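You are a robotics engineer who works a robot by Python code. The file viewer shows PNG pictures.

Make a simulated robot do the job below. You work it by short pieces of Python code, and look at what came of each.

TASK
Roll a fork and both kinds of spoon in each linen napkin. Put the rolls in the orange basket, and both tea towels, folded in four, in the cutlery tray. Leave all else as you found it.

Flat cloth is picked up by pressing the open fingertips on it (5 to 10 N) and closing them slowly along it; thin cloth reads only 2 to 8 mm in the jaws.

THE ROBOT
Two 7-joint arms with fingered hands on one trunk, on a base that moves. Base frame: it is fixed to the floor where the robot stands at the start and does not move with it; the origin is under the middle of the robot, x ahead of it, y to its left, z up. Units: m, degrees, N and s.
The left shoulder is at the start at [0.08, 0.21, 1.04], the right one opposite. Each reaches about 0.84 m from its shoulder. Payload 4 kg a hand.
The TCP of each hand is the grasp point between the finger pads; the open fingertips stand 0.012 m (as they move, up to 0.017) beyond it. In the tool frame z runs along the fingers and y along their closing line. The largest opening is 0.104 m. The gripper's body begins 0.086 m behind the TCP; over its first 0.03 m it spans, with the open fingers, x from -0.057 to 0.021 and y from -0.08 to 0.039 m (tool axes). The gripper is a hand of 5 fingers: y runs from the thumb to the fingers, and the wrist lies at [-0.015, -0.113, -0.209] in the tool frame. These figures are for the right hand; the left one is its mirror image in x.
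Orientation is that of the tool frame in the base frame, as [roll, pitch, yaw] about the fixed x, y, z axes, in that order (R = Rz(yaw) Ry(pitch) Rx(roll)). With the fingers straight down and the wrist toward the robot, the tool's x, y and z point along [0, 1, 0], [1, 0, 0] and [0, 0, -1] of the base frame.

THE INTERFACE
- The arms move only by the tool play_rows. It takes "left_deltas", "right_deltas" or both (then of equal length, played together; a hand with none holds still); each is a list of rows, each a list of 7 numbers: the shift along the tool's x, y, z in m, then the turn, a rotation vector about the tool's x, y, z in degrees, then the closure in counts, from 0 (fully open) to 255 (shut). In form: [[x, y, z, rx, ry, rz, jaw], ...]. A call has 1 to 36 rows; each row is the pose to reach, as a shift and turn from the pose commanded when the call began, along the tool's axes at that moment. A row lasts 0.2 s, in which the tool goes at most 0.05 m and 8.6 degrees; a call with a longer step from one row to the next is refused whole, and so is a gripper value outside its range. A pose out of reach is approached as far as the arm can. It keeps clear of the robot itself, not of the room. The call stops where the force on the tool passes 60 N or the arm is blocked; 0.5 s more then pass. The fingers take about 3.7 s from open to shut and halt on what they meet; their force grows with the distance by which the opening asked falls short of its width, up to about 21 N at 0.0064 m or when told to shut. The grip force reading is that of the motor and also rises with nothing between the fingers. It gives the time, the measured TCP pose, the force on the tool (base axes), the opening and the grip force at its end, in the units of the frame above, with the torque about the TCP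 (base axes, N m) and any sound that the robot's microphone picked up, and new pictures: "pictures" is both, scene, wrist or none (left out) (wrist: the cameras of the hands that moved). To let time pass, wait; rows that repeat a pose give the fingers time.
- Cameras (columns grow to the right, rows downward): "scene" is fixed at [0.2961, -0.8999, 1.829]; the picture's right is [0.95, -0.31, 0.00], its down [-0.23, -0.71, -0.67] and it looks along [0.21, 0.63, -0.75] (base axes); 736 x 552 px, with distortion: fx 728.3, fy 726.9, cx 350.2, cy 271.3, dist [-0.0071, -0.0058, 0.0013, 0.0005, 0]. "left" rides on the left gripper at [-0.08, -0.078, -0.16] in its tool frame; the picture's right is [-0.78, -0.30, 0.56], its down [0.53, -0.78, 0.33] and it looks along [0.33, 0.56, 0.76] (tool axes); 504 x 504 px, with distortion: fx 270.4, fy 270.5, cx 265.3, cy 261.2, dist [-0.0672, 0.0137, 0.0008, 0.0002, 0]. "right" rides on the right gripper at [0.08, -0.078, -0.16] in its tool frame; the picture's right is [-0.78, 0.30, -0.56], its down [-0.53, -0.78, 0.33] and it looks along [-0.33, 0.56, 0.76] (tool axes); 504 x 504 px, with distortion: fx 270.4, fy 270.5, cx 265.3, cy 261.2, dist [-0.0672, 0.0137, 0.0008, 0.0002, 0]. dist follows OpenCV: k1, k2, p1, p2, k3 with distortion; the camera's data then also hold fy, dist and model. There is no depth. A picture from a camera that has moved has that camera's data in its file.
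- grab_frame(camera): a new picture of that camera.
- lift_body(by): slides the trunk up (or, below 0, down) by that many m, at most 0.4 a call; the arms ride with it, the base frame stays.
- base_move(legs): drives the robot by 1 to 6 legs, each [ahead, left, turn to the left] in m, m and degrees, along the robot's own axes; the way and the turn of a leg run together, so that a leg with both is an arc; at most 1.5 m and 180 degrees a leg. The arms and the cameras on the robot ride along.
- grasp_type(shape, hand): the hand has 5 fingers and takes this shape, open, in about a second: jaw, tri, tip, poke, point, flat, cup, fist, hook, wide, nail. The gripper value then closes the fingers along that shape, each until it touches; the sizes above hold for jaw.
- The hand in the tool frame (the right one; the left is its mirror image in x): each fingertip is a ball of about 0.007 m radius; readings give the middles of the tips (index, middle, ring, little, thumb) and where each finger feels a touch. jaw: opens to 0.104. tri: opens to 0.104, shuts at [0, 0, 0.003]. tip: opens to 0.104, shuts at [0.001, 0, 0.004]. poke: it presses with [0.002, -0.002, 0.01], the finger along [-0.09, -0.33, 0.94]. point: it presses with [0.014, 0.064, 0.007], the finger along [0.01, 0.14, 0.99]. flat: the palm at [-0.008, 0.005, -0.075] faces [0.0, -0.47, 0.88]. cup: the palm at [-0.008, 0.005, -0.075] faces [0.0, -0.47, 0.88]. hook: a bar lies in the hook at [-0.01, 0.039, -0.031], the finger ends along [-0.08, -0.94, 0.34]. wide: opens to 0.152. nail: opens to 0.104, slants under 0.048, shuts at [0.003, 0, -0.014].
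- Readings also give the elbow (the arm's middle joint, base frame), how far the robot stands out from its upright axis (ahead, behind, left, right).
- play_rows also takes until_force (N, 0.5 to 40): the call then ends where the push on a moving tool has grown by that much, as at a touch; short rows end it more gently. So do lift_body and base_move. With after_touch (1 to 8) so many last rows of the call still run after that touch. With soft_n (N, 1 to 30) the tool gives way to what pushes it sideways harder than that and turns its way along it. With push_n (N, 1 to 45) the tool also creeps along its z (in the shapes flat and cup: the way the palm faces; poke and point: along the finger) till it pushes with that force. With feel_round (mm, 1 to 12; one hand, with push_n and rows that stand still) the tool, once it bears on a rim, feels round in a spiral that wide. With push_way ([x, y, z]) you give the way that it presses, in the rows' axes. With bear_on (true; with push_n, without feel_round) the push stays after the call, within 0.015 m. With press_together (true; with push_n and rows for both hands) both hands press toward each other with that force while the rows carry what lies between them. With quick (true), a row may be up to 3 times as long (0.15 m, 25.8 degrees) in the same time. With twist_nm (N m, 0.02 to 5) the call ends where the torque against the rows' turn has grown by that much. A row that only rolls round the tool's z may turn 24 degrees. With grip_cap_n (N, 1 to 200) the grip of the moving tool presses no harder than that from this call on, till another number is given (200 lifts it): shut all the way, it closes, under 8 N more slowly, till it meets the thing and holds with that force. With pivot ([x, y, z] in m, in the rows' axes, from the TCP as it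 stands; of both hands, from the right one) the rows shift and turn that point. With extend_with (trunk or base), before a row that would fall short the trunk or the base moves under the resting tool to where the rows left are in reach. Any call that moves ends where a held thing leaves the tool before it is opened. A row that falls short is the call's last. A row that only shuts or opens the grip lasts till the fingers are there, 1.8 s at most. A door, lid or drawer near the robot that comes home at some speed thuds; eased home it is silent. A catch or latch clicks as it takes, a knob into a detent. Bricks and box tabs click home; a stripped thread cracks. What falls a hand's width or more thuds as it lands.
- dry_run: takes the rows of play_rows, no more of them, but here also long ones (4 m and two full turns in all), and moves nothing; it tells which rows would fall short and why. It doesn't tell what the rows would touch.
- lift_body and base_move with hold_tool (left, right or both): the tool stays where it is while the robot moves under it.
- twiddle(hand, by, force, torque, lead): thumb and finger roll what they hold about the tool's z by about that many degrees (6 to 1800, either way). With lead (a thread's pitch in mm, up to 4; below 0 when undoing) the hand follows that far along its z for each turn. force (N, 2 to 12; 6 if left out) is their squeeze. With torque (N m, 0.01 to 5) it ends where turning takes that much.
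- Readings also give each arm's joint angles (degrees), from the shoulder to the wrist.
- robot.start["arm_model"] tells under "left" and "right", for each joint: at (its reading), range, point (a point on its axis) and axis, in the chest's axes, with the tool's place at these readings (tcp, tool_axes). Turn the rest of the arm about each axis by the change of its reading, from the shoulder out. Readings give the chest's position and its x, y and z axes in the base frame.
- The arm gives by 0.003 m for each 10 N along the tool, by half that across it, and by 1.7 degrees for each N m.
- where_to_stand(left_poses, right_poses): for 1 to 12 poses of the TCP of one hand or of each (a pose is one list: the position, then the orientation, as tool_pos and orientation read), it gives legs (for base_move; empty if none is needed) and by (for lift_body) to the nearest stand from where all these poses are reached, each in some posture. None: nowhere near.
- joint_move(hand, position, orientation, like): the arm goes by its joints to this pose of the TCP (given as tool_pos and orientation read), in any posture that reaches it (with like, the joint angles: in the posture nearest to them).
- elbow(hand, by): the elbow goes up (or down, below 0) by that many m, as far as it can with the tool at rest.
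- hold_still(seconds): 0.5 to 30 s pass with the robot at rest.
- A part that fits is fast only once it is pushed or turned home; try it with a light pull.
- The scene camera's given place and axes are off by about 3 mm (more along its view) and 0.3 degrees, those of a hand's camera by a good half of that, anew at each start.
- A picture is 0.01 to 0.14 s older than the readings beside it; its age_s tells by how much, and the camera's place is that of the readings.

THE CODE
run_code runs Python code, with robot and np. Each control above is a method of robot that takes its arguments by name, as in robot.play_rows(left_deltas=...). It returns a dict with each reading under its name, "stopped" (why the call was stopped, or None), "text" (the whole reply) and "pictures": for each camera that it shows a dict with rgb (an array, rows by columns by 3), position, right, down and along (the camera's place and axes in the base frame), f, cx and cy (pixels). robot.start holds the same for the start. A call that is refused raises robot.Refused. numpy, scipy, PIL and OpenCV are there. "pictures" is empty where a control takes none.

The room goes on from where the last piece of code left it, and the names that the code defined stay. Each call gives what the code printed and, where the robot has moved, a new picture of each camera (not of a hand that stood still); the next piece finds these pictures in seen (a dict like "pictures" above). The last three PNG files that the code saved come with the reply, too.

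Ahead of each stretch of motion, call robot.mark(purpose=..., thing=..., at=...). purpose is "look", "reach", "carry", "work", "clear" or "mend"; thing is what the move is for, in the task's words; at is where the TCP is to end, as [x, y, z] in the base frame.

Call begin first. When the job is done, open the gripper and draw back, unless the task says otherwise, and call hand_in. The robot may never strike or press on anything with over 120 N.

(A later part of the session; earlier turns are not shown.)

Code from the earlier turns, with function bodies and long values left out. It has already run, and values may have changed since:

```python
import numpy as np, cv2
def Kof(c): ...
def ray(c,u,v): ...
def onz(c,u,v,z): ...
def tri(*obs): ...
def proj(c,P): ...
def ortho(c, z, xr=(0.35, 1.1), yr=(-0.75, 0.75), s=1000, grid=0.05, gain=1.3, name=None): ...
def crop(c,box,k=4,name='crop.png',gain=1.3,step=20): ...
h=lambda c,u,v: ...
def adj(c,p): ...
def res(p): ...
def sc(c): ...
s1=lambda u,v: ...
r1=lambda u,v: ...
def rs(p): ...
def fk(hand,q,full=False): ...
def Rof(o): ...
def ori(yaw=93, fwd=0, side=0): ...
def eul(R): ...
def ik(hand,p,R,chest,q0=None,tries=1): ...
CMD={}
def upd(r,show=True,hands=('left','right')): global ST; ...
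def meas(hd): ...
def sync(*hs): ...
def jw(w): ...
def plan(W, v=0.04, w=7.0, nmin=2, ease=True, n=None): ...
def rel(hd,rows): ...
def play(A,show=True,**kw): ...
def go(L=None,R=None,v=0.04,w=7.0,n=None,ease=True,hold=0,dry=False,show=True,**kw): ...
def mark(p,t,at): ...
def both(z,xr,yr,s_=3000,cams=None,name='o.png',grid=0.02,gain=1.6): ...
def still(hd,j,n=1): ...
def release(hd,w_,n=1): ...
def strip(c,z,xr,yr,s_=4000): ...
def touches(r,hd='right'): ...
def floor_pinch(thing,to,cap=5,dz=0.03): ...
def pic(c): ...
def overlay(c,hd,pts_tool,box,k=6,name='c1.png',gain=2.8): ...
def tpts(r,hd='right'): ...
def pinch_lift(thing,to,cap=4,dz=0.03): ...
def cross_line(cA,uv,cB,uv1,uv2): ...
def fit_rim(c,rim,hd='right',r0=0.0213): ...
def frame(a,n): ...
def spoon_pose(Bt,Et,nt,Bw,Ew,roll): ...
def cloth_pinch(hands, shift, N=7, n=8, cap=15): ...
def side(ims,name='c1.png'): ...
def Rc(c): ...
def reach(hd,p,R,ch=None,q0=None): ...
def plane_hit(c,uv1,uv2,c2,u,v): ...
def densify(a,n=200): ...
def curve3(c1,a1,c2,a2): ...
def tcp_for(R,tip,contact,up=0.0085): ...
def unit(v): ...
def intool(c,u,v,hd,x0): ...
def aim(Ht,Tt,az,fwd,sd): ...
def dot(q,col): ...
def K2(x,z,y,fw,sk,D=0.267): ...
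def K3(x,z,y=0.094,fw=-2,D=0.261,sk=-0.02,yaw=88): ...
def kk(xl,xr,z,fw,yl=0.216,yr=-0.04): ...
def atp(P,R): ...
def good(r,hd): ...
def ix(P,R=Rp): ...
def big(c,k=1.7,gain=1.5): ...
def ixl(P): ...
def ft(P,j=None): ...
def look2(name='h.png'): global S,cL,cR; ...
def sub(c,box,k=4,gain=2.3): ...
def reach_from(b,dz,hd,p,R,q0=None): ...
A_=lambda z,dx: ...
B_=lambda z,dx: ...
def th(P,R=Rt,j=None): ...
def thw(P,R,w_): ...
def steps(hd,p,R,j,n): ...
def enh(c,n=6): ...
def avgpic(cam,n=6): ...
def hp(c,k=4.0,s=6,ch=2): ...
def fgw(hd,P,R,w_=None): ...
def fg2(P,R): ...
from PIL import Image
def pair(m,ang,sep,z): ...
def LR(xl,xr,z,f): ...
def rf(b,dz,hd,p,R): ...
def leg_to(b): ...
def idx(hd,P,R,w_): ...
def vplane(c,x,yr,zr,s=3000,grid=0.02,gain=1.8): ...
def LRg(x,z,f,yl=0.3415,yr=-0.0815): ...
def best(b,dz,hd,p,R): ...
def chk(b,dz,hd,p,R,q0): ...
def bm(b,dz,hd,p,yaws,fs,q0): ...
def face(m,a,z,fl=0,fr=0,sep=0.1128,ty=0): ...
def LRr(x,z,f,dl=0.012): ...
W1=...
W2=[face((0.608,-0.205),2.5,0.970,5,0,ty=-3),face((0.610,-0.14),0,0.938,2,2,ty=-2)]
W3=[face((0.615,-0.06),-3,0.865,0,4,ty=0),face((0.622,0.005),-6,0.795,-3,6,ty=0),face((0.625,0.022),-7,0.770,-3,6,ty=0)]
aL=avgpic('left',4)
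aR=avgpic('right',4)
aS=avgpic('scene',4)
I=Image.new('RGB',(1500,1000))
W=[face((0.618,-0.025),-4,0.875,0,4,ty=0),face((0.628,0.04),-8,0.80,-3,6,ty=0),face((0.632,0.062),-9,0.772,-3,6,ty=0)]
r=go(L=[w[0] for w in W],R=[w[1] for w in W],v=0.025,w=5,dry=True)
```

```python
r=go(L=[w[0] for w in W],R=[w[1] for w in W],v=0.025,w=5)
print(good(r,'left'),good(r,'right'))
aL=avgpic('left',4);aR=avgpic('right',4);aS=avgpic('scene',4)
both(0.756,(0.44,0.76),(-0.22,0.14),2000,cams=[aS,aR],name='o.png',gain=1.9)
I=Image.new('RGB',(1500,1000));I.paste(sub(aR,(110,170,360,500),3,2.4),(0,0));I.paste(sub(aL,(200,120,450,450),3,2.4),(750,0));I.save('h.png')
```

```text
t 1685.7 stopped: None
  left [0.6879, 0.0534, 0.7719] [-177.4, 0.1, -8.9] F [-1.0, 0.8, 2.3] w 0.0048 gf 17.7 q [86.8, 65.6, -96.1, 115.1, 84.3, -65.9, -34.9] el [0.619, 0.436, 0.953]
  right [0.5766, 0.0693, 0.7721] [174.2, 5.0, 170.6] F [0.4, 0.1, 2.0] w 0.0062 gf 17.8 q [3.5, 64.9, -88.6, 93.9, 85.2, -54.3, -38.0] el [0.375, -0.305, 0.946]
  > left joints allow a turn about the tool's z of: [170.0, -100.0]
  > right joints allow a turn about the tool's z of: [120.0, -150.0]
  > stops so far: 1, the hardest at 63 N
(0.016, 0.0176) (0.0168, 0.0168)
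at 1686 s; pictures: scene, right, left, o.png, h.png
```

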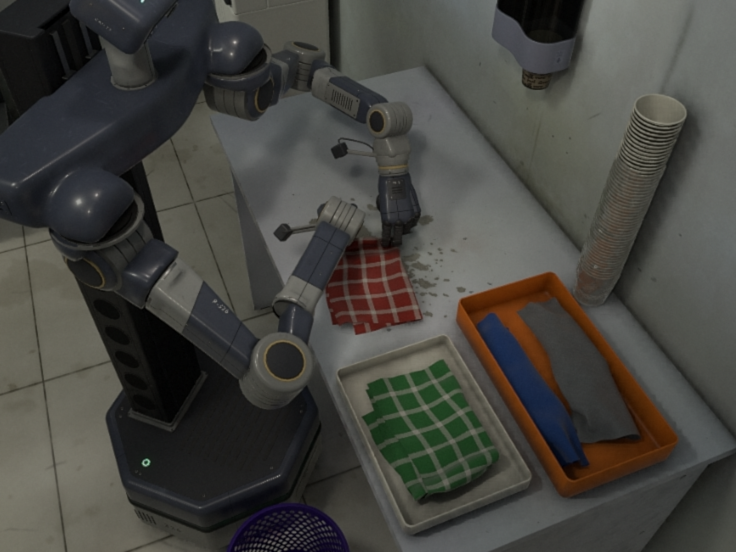

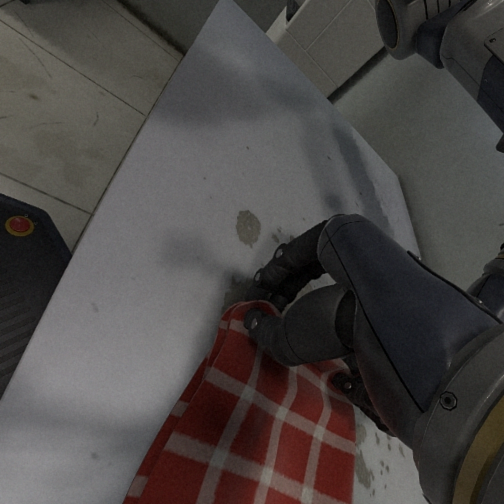

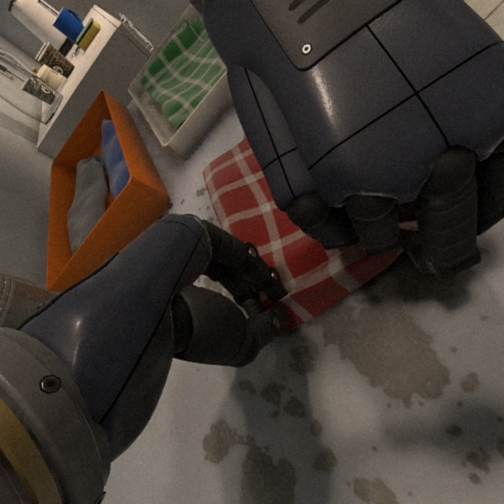

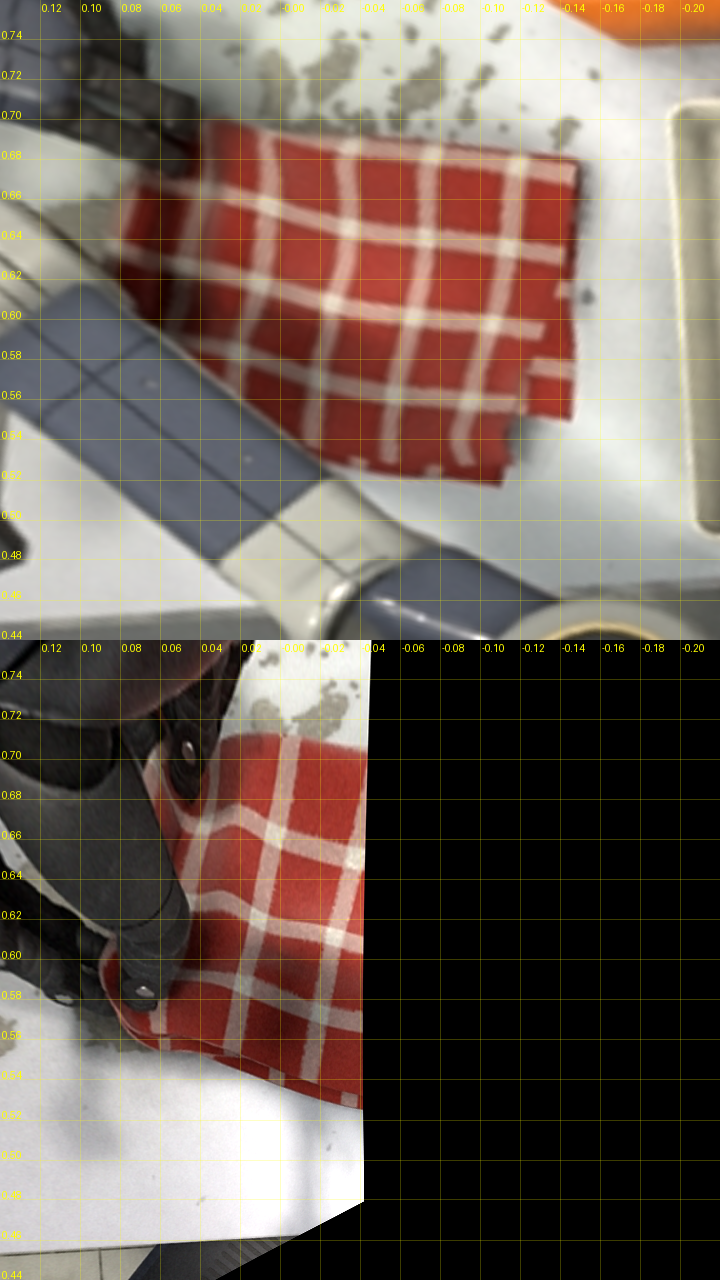

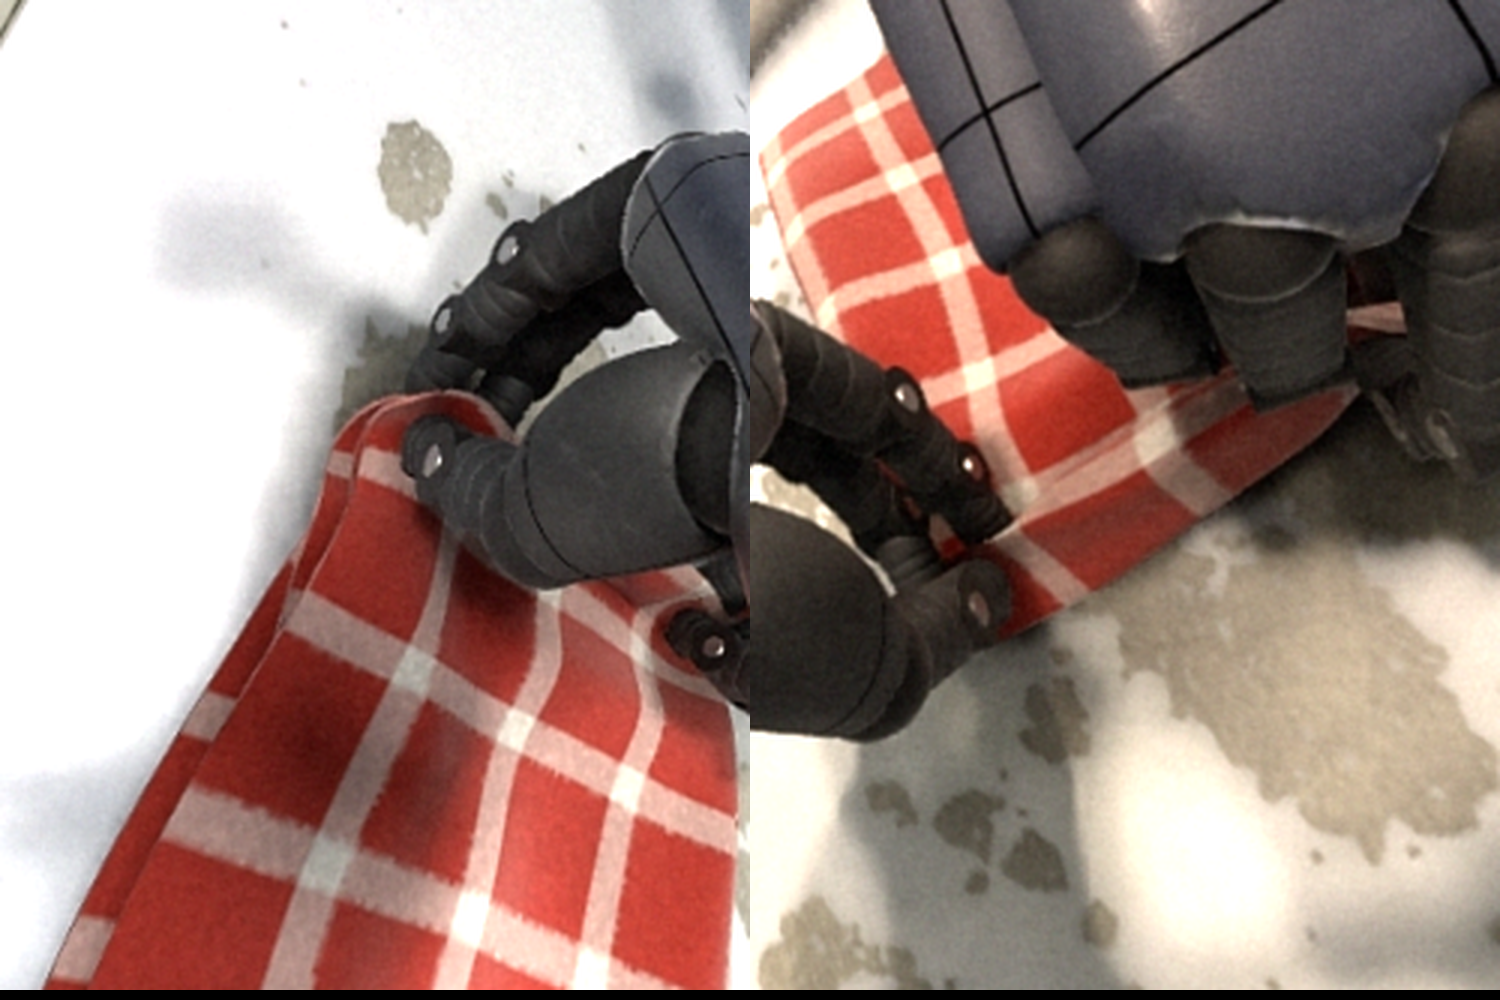

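```python
mark('clear','red tea towel',[0.688,0.05,0.85])
RED_GRIP={hd:(CMD[hd][0].copy(),CMD[hd][1]) for hd in ('left','right')}
A={}
for hd in ('left','right'):
    p,R=CMD[hd]
    A[hd]=[(p+np.array([0,0,0.001*(i+1)]),R,255+(jw(0.034)-255)*(i+1)/3) for i in range(3)]
    A[hd]+=[A[hd][-1]]*2
r=play(A,show=False)
w=face((0.632,0.062),-9,0.85,-3,6,ty=0)
r=go(L=[w[0]],R=[w[1]],v=0.022)
aL=avgpic('left',4);aR=avgpic('right',4);aS=avgpic('scene',4)
both(0.758,(0.44,0.76),(-0.22,0.14),2000,cams=[aS,aR],name='o.png',gain=1.9)
I=Image.new('RGB',(1500,1000));I.paste(sub(aR,(110,170,360,500),3,2.4),(0,0));I.paste(sub(aL,(200,120,450,450),3,2.4),(750,0));I.save('h.png')
```

```text
t 1689.3 stopped: None
  left [0.6878, 0.0527, 0.8491] [-177.4, 0.1, -8.9] F [-0.4, 0.2, -0.2] w 0.0343 gf 0.0 q [83.2, 74.1, -82.9, 118.1, 94.9, -72.9, -28.1] el [0.642, 0.435, 0.991]
  right [0.5764, 0.0696, 0.8492] [174.2, 5.1, 170.6] F [0.6, 0.6, -1.3] w 0.0337 gf 0.0 q [2.0, 73.3, -80.9, 97.4, 90.8, -60.8, -31.7] el [0.392, -0.31, 0.986]
  > left joints allow a turn about the tool's z of: [170.0, -100.0]
  > right joints allow a turn about the tool's z of: [110.0, -150.0]
  > stops so far: 1, the hardest at 63 N
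at 1689 s; pictures: scene, right, left, o.png, h.png
```

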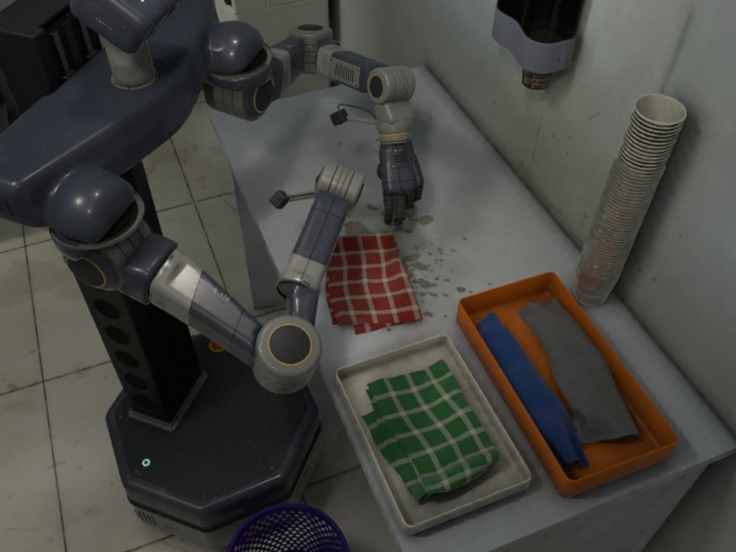

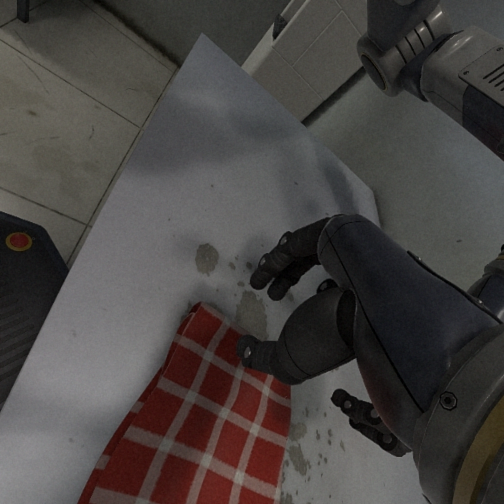

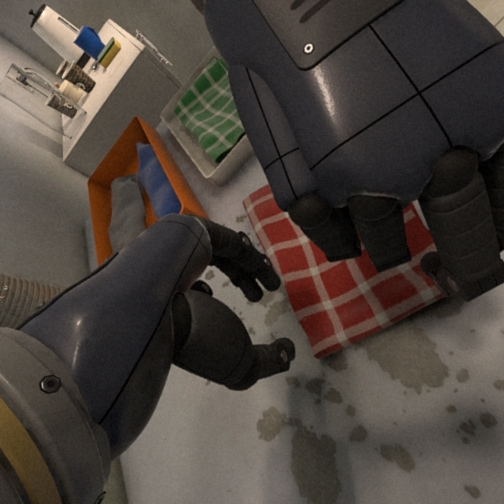

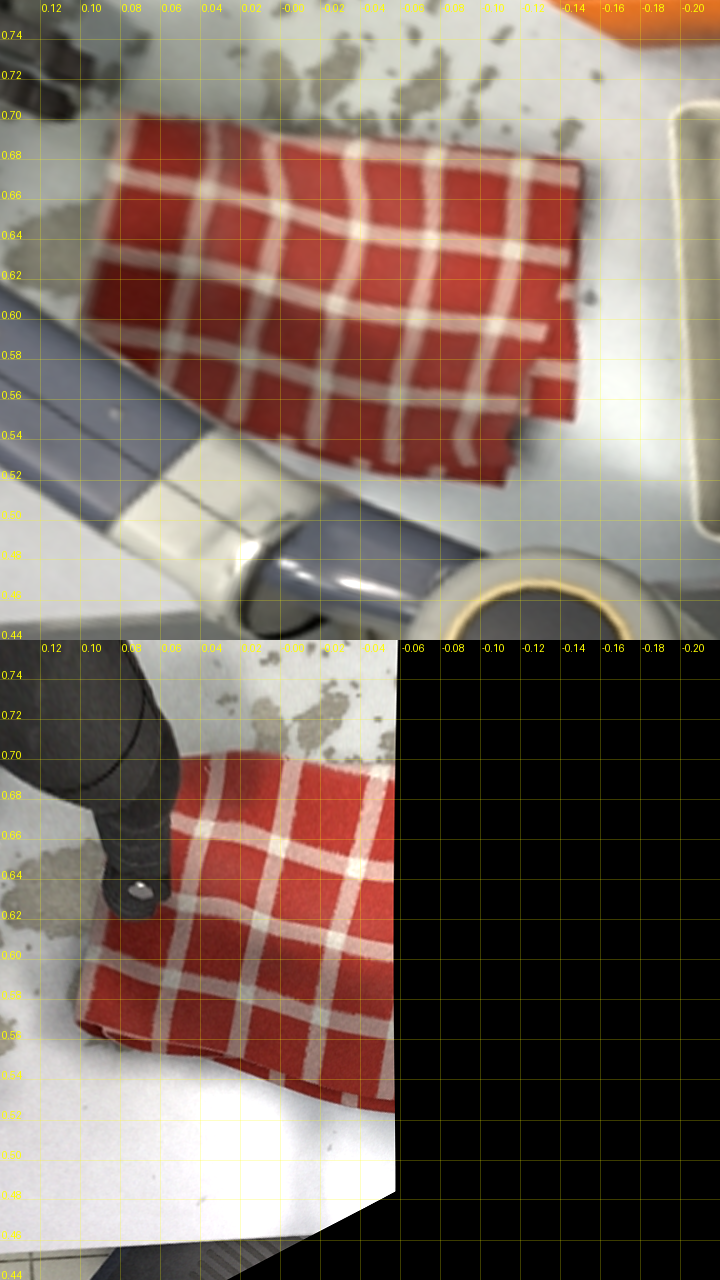

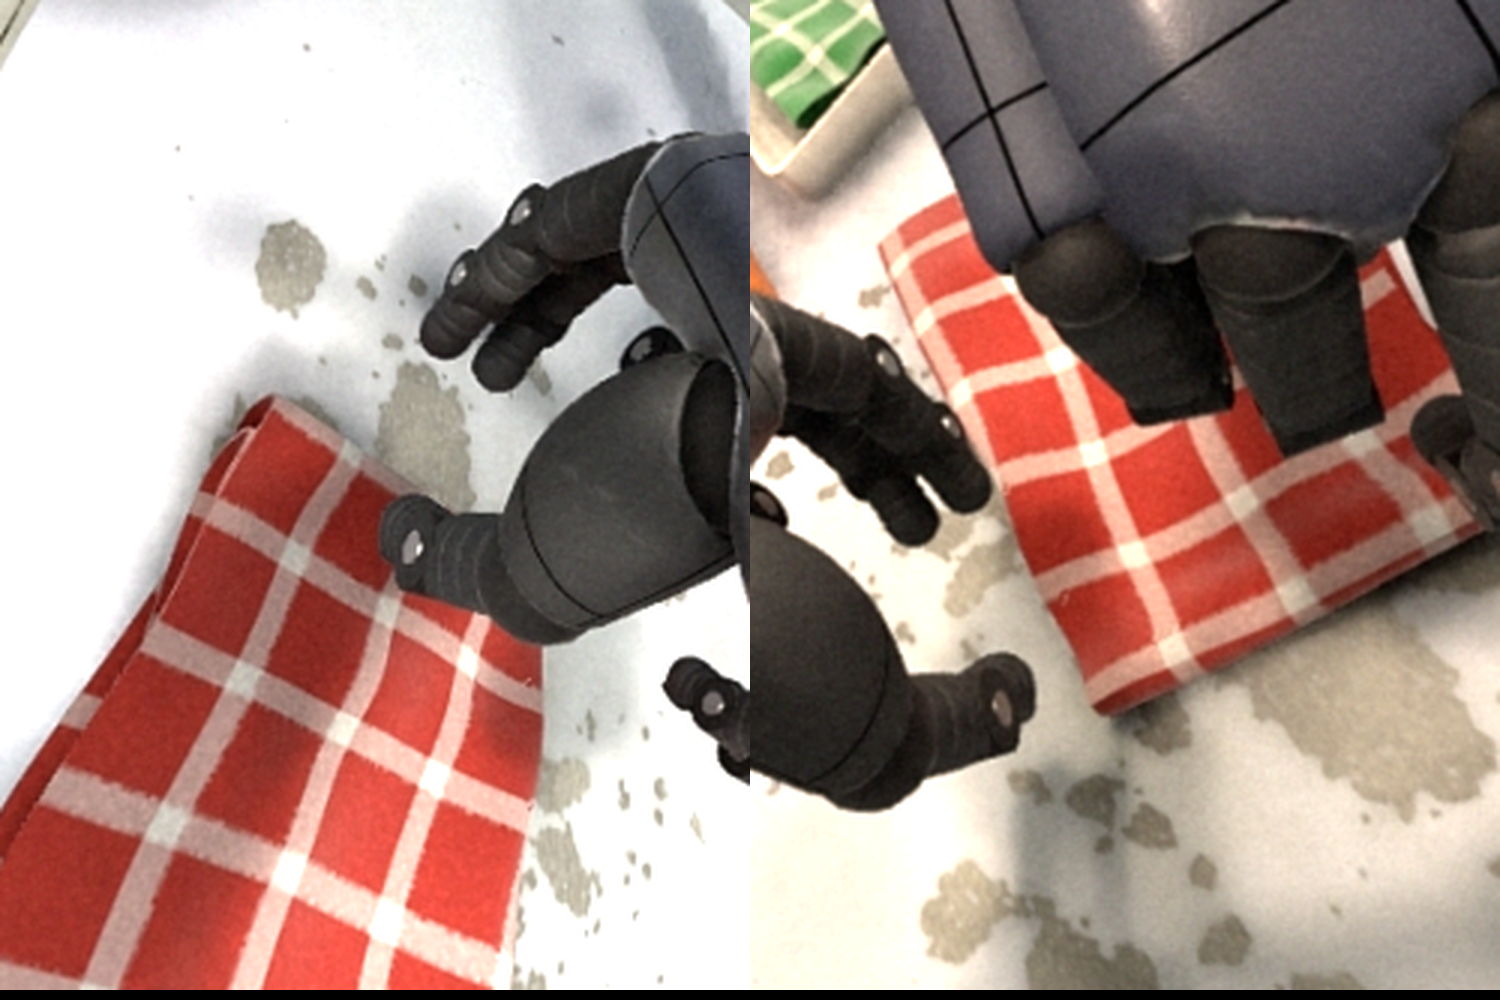

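```python
def facej(m,a,z,fl,fr,ty,j,sep=0.1128):
    l,r_=face(m,a,z,fl,fr,sep=sep,ty=ty);return (l[0],l[1],j),(r_[0],r_[1],j)
j=jw(0.036)
W=[facej((0.62,-0.15),-2,0.865,4,0,-3,j),facej((0.615,-0.36),4,0.855,12,-4,-7,j),facej((0.616,-0.455),6,0.815,15,-6,-9,j)]
Wd=[facej((0.616,-0.462),6,0.764,14,-4,-9,j)]
r=go(L=[w[0] for w in W+Wd],R=[w[1] for w in W+Wd],v=0.04,w=6,dry=True)
```

```text
17 rows; every row is in reach
left fingertips at the last pose, as now bent (base frame): [[0.667, -0.481, 0.766], [0.683, -0.48, 0.766], [0.695, -0.434, 0.817], [0.705, -0.43, 0.823], [0.67, -0.433, 0.755]]
right fingertips at the last pose, as now bent (base frame): [[0.553, -0.446, 0.758], [0.571, -0.446, 0.76], [0.581, -0.474, 0.822], [0.591, -0.474, 0.83], [0.56, -0.495, 0.763]]
at 1689 s; pictures: scene
```

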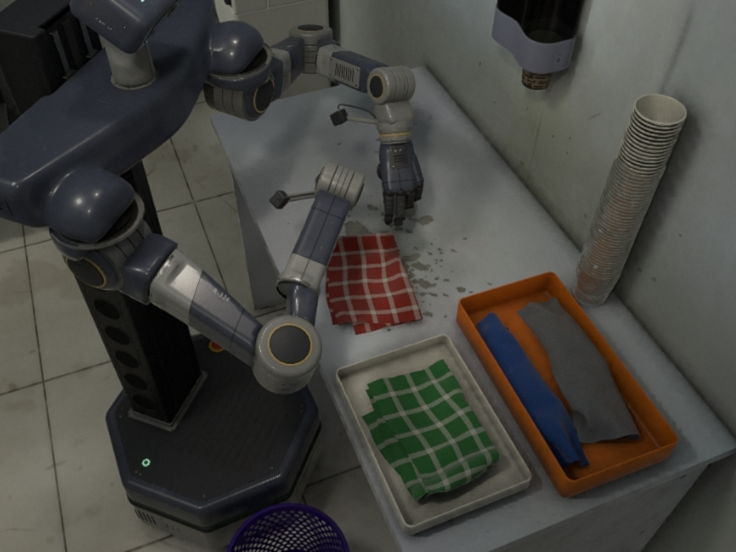

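```python
for fl in (8,4,0):
    W=[facej((0.62,-0.15),-2,0.865,2,0,-3,j),facej((0.615,-0.36),4,0.845,fl,-2,-7,j),facej((0.616,-0.455),6,0.81,fl+2,-3,-9,j)]
    Wd=[facej((0.616,-0.462),6,0.764,fl,-2,-9,j)]
    r=go(L=[w[0] for w in W+Wd],R=[w[1] for w in W+Wd],v=0.04,w=6,dry=True)
```

```text
17 rows; every row is in reach
left fingertips at the last pose, as now bent (base frame): [[0.667, -0.482, 0.764], [0.683, -0.48, 0.764], [0.695, -0.439, 0.819], [0.706, -0.436, 0.825], [0.669, -0.432, 0.758]]
right fingertips at the last pose, as now bent (base frame): [[0.553, -0.445, 0.759], [0.571, -0.446, 0.76], [0.58, -0.476, 0.822], [0.591, -0.477, 0.83], [0.56, -0.495, 0.762]]
17 rows; every row is in reach
left fingertips at the last pose, as now bent (base frame): [[0.667, -0.481, 0.762], [0.683, -0.48, 0.762], [0.696, -0.443, 0.82], [0.707, -0.44, 0.826], [0.669, -0.432, 0.76]]
right fingertips at the last pose, as now bent (base frame): [[0.553, -0.445, 0.759], [0.571, -0.446, 0.76], [0.58, -0.476, 0.822], [0.591, -0.477, 0.83], [0.56, -0.495, 0.762]]
17 rows; left hand would fall short: row 16, 17 (row 16: joint 4 at its end (1 is at the shoulder); short by 0.017 m and 1.0 degrees; no clear posture reaches the last pose from here; it does with the base 0.1 m ahead and 0.0 to the left; it does with the tool turned by [-19.0, -23.0, 0.0] degrees about the base axes; with extend_with the robot looks for a place from which the rows are in reach)
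left fingertips at the last pose, as now bent (base frame): [[0.667, -0.481, 0.76], [0.683, -0.479, 0.76], [0.696, -0.447, 0.82], [0.707, -0.445, 0.826], [0.669, -0.432, 0.761]]
right fingertips at the last pose, as now bent (base frame): [[0.553, -0.445, 0.759], [0.571, -0.446, 0.76], [0.58, -0.476, 0.822], [0.591, -0.477, 0.83], [0.56, -0.495, 0.762]]
at 1689 s; pictures: scene
```

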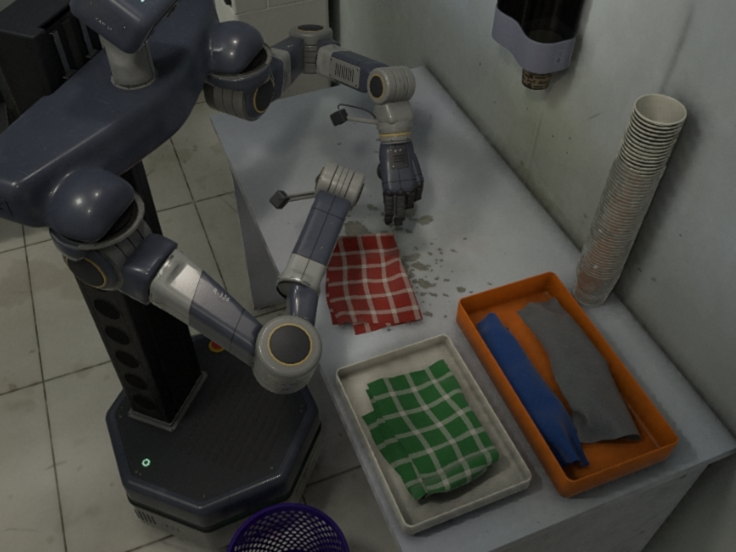

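```python
mark('mend','green tea towel',[0.672,-0.455,0.80])
W=[facej((0.62,-0.15),-2,0.865,2,0,-3,j),facej((0.615,-0.36),4,0.845,6,-2,-7,j),facej((0.616,-0.452),6,0.805,7,-3,-9,j)]
r=go(L=[w[0] for w in W],R=[w[1] for w in W],v=0.04,w=6)
aL=avgpic('left',6);aR=avgpic('right',6);aS=avgpic('scene',4)
both(0.772,(0.48,0.74),(-0.54,-0.24),2200,cams=[aL,aR],name='o.png',gain=2.3)
I=Image.new('RGB',(1500,1000));I.paste(sub(aR,(150,170,400,500),3,2.6),(0,0));I.paste(sub(aL,(200,170,450,500),3,2.6),(750,0));I.save('h.png')
```

```text
t 1693.6 stopped: None
  left [0.6724, -0.4462, 0.8047] [173.2, 0.1, 5.8] F [-0.2, -0.4, 1.3] w 0.0352 gf 0.1 q [-15.0, 78.7, -74.7, 27.4, 75.4, -43.0, -5.8] el [0.639, -0.006, 1.011]
  right [0.5607, -0.4615, 0.8055] [-177.0, 4.9, 177.5] F [-0.9, 2.1, -1.3] w 0.0345 gf 0.1 q [23.0, 81.9, -74.1, 21.7, 102.2, -105.2, -126.3] el [0.311, -0.378, 1.027]
  > left joints allow a turn about the tool's z of: [10.0, -60.0]
  > right joints allow a turn about the tool's z of: [290.0, -20.0]
  > stops so far: 1, the hardest at 63 N
at 1694 s; pictures: scene, right, left, o.png, h.png
```

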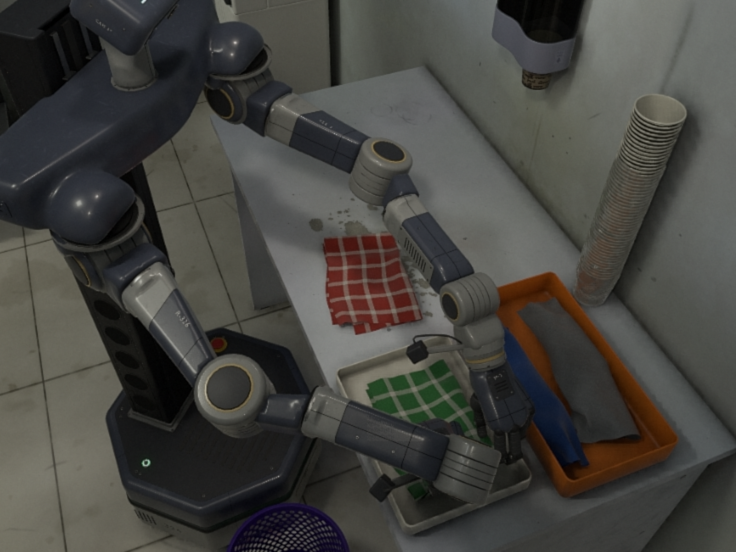

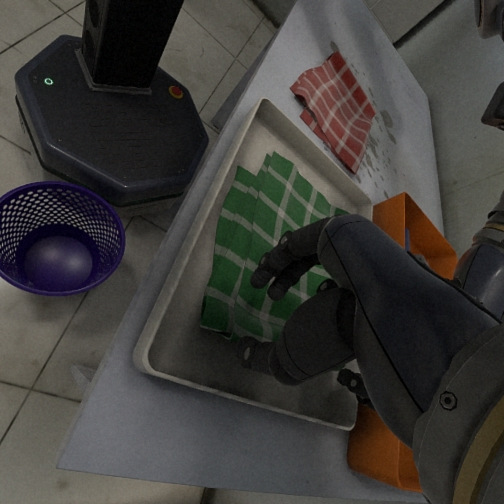

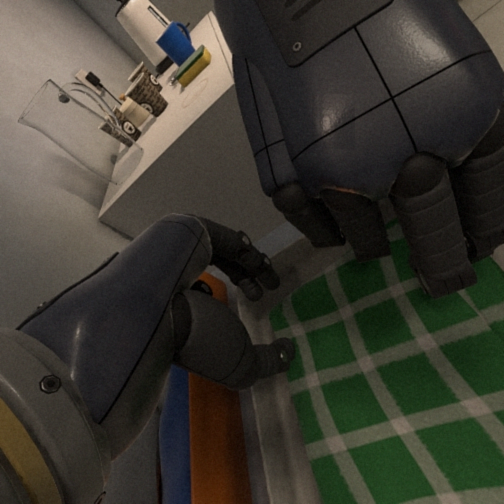

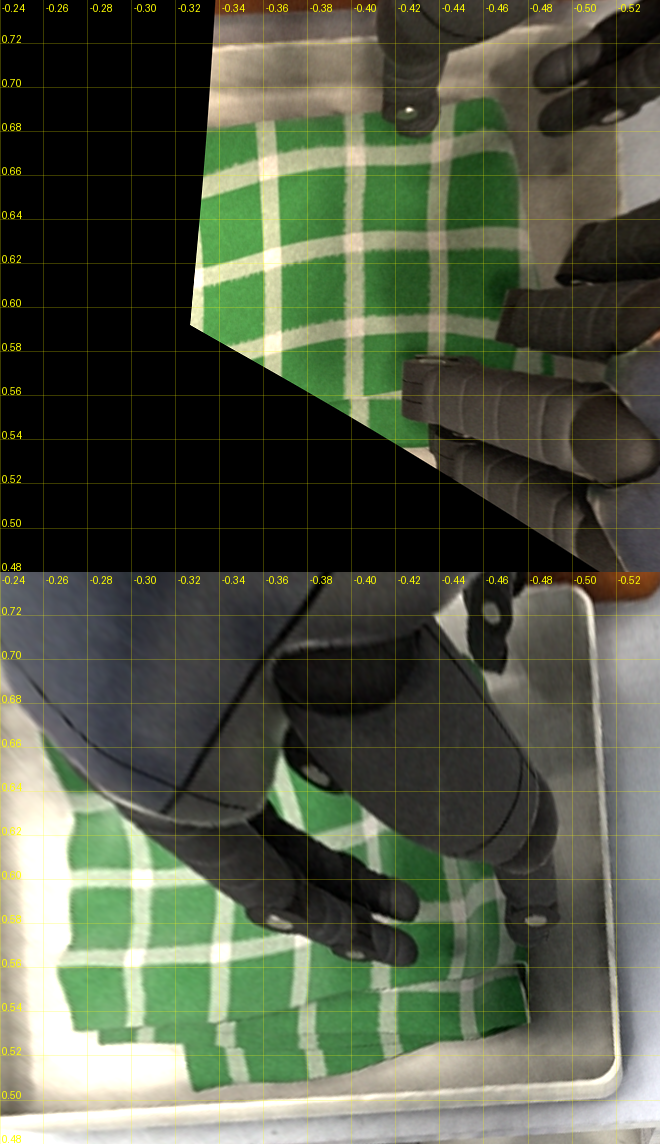

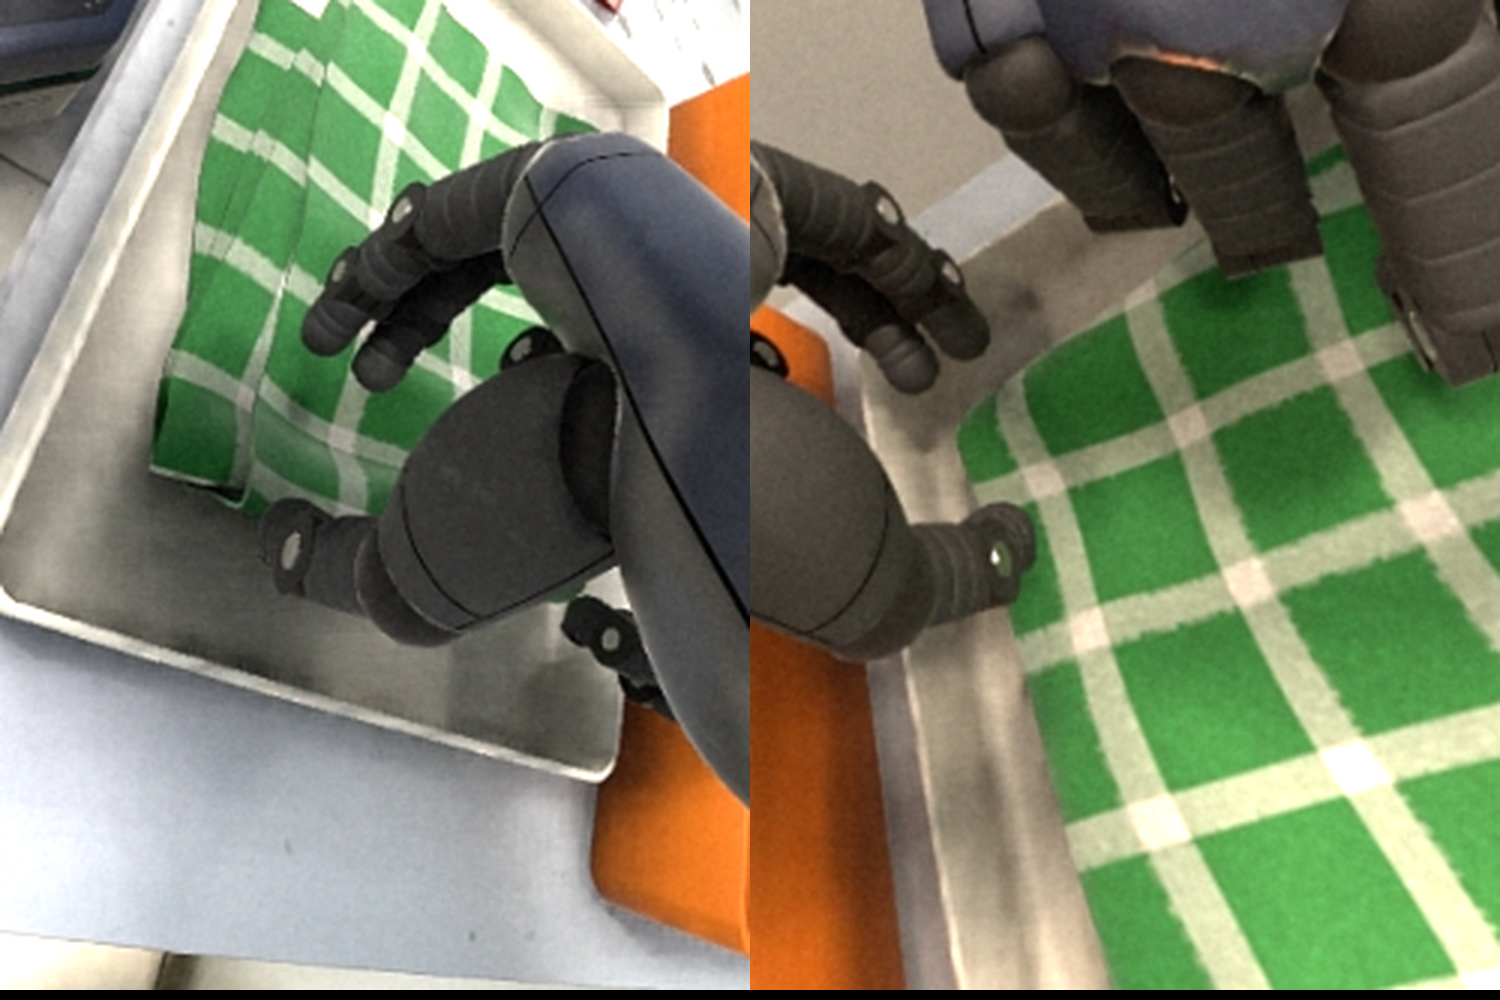

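```python
pl=[0.681,-0.459,0.772];pr=[0.569,-0.468,0.770]
RL_=ori(5,7);RR_=ori(177,-3,-5)
WL=[([0.681,-0.457,0.79],RL_,jw(0.034)),(pl,RL_,jw(0.034))];WR=[([0.569,-0.467,0.79],RR_,jw(0.038)),(pr,RR_,jw(0.038))]
r=go(L=WL+[([0.681,-0.459,0.762],RL_,jw(0.034))],R=WR+[([0.569,-0.468,0.762],RR_,jw(0.038))],v=0.012,dry=True)
```

```text
7 rows; every row is in reach
left fingertips at the last pose, as now bent (base frame): [[0.675, -0.485, 0.761], [0.692, -0.484, 0.761], [0.705, -0.443, 0.817], [0.715, -0.441, 0.823], [0.679, -0.435, 0.756]]
right fingertips at the last pose, as now bent (base frame): [[0.563, -0.445, 0.756], [0.58, -0.447, 0.758], [0.59, -0.475, 0.82], [0.6, -0.476, 0.828], [0.57, -0.496, 0.761]]
at 1694 s; pictures: scene
```

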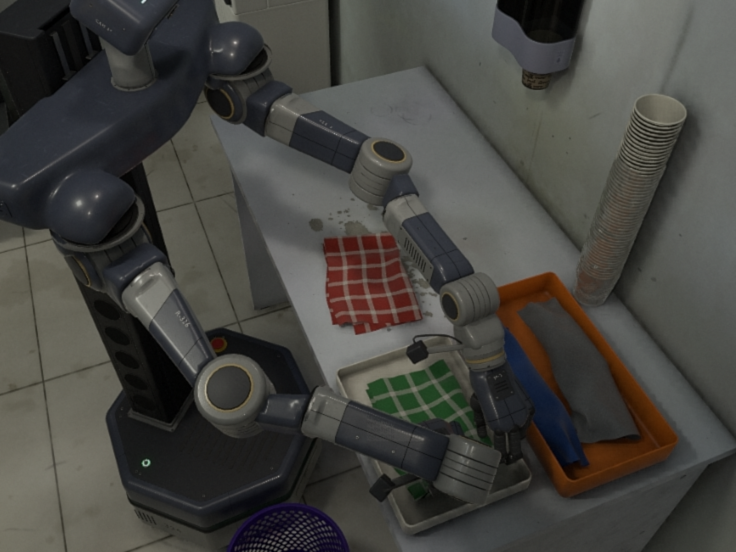

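```python
ok=None
for fl,fr in ((5,3),(6,2),(7,0),(7,-3)):
    RL_=ori(5,fl);RR_=ori(177,fr,-5)
    WL=[([0.681,-0.457,0.79],ori(5,7),jw(0.034)),([0.681,-0.459,0.775],RL_,jw(0.034))];WR=[([0.569,-0.467,0.79],ori(177,-1,-5),jw(0.038)),([0.569,-0.467,0.775],RR_,jw(0.038))]
    r=go(L=WL+[([0.681,-0.459,0.764],RL_,jw(0.034))],R=WR+[([0.569,-0.467,0.764],RR_,jw(0.038))],v=0.012,dry=True)
    if r['text'].startswith('every row'):ok=(fl,fr);break
print(ok)
r=go(L=WL,R=WR,v=0.012)
aL=avgpic('left',6);aR=avgpic('right',6);aS=avgpic('scene',4)
I=Image.new('RGB',(1500,1000));I.paste(sub(aR,(150,170,400,500),3,3),(0,0));I.paste(sub(aL,(200,170,450,500),3,3),(750,0));I.save('h.png')
```

```text
6 rows; left hand would fall short: row 6 (row 6: joint 4 at its end (1 is at the shoulder); short by 0.004 m and 0.0 degrees; the last pose is in reach with the trunk moved by -0.05 m; with extend_with the robot looks for a place from which the rows are in reach)
right hand would fall short: row 3, 4, 5, 6 (row 3: joint 4 at its end (1 is at the shoulder); short by 0.008 m and 2.0 degrees; no clear posture reaches the last pose from here; it does with the base 0.1 m ahead and 0.0 to the left; it does with the tool turned by [-30.0, 2.0, -3.0] degrees about the base axes; with extend_with the robot looks for a place from which the rows are in reach)
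left fingertips at the last pose, as now bent (base frame): [[0.675, -0.485, 0.763], [0.692, -0.484, 0.763], [0.705, -0.445, 0.819], [0.716, -0.443, 0.825], [0.679, -0.435, 0.759]]
right fingertips at the last pose, as now bent (base frame): [[0.563, -0.443, 0.761], [0.58, -0.445, 0.763], [0.589, -0.48, 0.821], [0.6, -0.482, 0.829], [0.57, -0.495, 0.76]]
6 rows; right hand would fall short: row 3, 4, 5, 6 (row 3: joint 4 at its end (1 is at the shoulder); short by 0.008 m and 1.0 degrees; no clear posture reaches the last pose from here; it does with the base 0.1 m ahead and 0.0 to the left; it does with the tool turned by [-11.0, -10.0, -1.0] degrees about the base axes; with extend_with the robot looks for a place from which the rows are in reach)
left fingertips at the last pose, as now bent (base frame): [[0.675, -0.485, 0.763], [0.692, -0.484, 0.763], [0.705, -0.444, 0.819], [0.716, -0.442, 0.825], [0.679, -0.435, 0.759]]
right fingertips at the last pose, as now bent (base frame): [[0.563, -0.443, 0.761], [0.58, -0.445, 0.762], [0.589, -0.479, 0.821], [0.6, -0.48, 0.829], [0.57, -0.495, 0.761]]
6 rows; right hand would fall short: row 3, 4, 5, 6 (row 3: joint 4 at its end (1 is at the shoulder); short by 0.007 m and 1.0 degrees; no clear posture reaches the last pose from here; it does with the base 0.1 m ahead and 0.0 to the left; it does with the tool turned by [-11.0, -10.0, -1.0] degrees about the base axes; with extend_with the robot looks for a place from which the rows are in reach)
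left fingertips at the last pose, as now bent (base frame): [[0.675, -0.485, 0.763], [0.692, -0.484, 0.763], [0.705, -0.444, 0.819], [0.715, -0.441, 0.825], [0.679, -0.435, 0.758]]
right fingertips at the last pose, as now bent (base frame): [[0.563, -0.443, 0.76], [0.58, -0.445, 0.761], [0.589, -0.477, 0.822], [0.6, -0.478, 0.829], [0.57, -0.495, 0.762]]
6 rows; every row is in reach
left fingertips at the last pose, as now bent (base frame): [[0.675, -0.485, 0.763], [0.692, -0.484, 0.763], [0.705, -0.444, 0.819], [0.715, -0.441, 0.825], [0.679, -0.435, 0.758]]
right fingertips at the last pose, as now bent (base frame): [[0.563, -0.444, 0.758], [0.58, -0.445, 0.76], [0.59, -0.474, 0.822], [0.6, -0.475, 0.83], [0.57, -0.495, 0.763]]
(7, -3)
t 1695.4 stopped: None
  left [0.6815, -0.4599, 0.7752] [172.8, 0.2, 4.9] F [-0.8, 0.6, 0.2] w 0.0339 gf 0.1 q [-22.8, 77.9, -68.2, 10.7, 81.6, -39.4, -21.5] el [0.606, -0.028, 1.005]
  right [0.5705, -0.4715, 0.7748] [-177.1, 5.3, 177.5] F [-0.7, 1.6, -0.3] w 0.0367 gf 0.0 q [14.3, 81.6, -74.1, 3.6, 100.5, -104.2, -137.0] el [0.35, -0.356, 1.026]
  > left joints allow a turn about the tool's z of: [0.0, 0.0]
  > right joints allow a turn about the tool's z of: [270.0, 0.0]
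  > stops so far: 1, the hardest at 63 N
at 1695 s; pictures: scene, right, left, h.png
```

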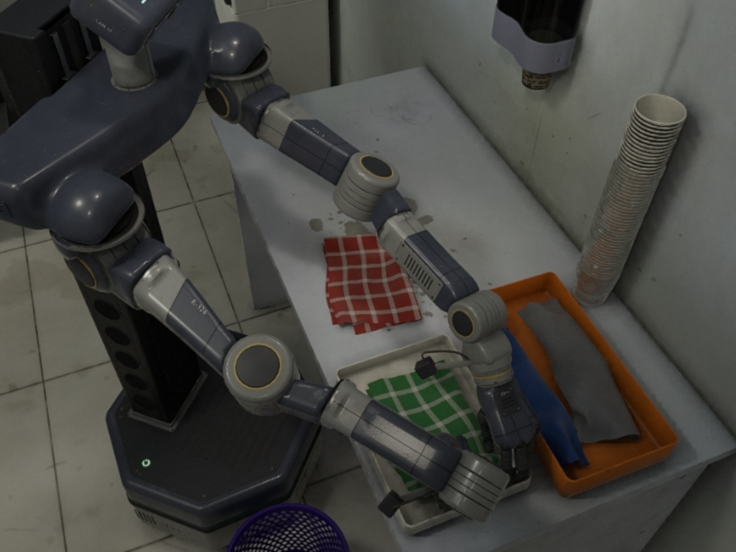

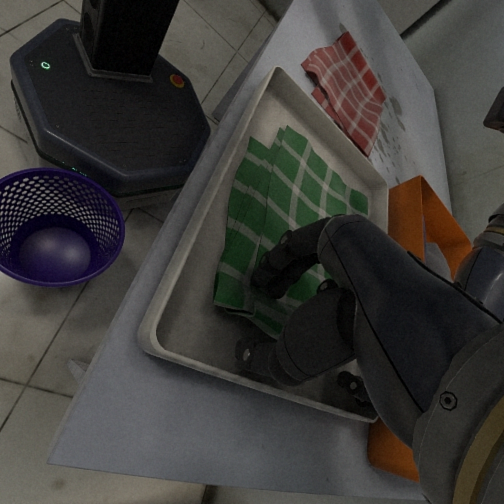

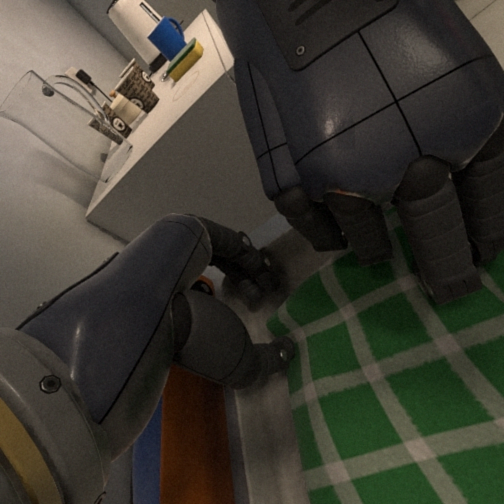

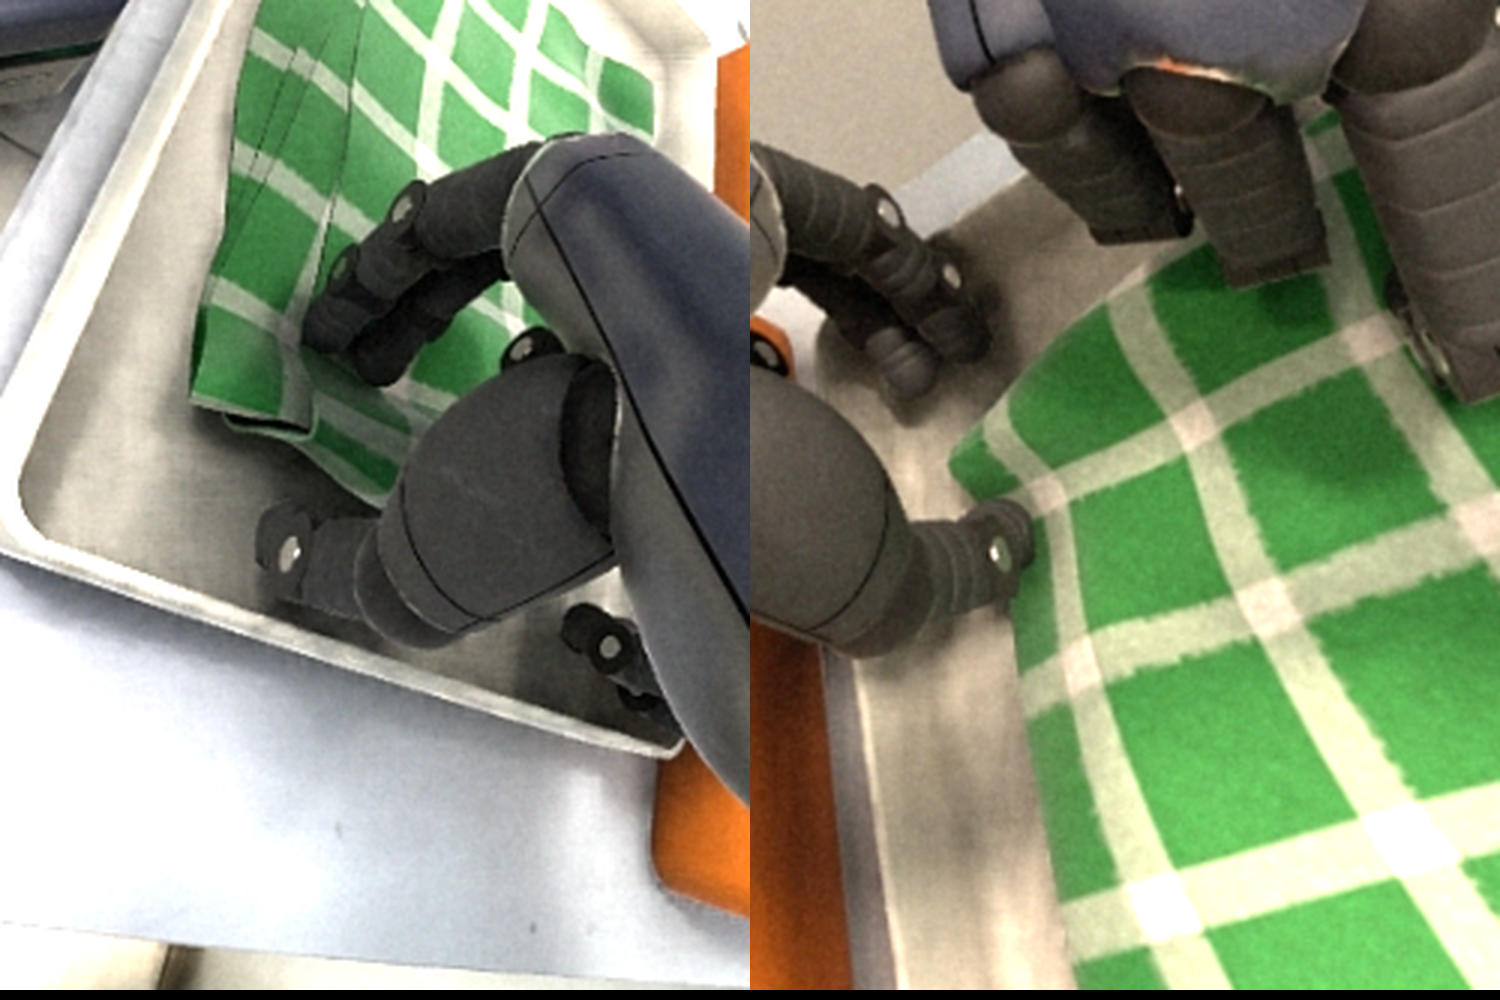

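```python
A={}
for hd,p1,R_,w0 in (('left',[0.677,-0.457,0.7700],ori(5,7),0.034),('right',[0.566,-0.464,0.7690],ori(177,-3,-5),0.038)):
    a=steps(hd,p1,R_,jw(w0),2)+[(np.array(p1),R_,jw(w0))]
    n=8;j0=jw(w0)
    for i in range(1,n+1):
        Ri=ori(5,7-3*i/n) if hd=='left' else ori(177,-3+2*i/n,-5)
        a.append((np.array(p1)+np.array([0,0.022,-0.001])*i/n,Ri,j0+(255-j0)*i/n))
    a+=[a[-1]]*4
    A[hd]=a
r=play(A,grip_cap_n=18)
for hd in ('left','right'):print(hd,r[hd+'_fingertips'],good(r,hd))
aL=avgpic('left',6);aR=avgpic('right',6)
I=Image.new('RGB',(1500,1000));I.paste(sub(aR,(150,170,400,500),3,3),(0,0));I.paste(sub(aL,(200,170,450,500),3,3),(750,0));I.save('h.png')
```

```text
t 1699.5 stopped: None
  left [0.6762, -0.4356, 0.7692] [175.8, 0.1, 4.9] F [-0.1, -0.7, 1.6] w 0.0013 gf 18.2 q [-16.3, 76.5, -75.3, 23.2, 78.6, -42.4, -11.1] el [0.633, -0.008, 1.0]
  right [0.5666, -0.4452, 0.7695] [-179.1, 5.1, 177.4] F [-0.3, -0.1, 2.0] w 0.0108 gf 17.7 q [21.5, 78.4, -76.2, 20.1, 104.5, -102.3, -128.0] el [0.316, -0.372, 1.01]
  > left_mean force: [-0.04, -0.68, 1.29]
  > right_mean force: [-0.43, -0.09, 1.96]
  > left joints allow a turn about the tool's z of: [10.0, -60.0]
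  > right joints allow a turn about the tool's z of: [220.0, -10.0]
  > stops so far: 1, the hardest at 63 N
left [[-0.0097, 0.0125, 0.0048], [0.0088, 0.0015, 0.0009], [0.0247, -0.0043, -0.0649], [0.0367, -0.0068, -0.0712], [-0.0011, 0.0001, -0.0002]] (0.0101, 0.0159)
right [[0.0086, 0.0108, 0.0031], [-0.009, 0.0108, 0.0027], [-0.0248, -0.0043, -0.0648], [-0.0372, -0.0058, -0.07], [0.0008, -0.0044, 0.0001]] (0.0173, 0.0173)
at 1700 s; pictures: scene, right, left, h.png
```

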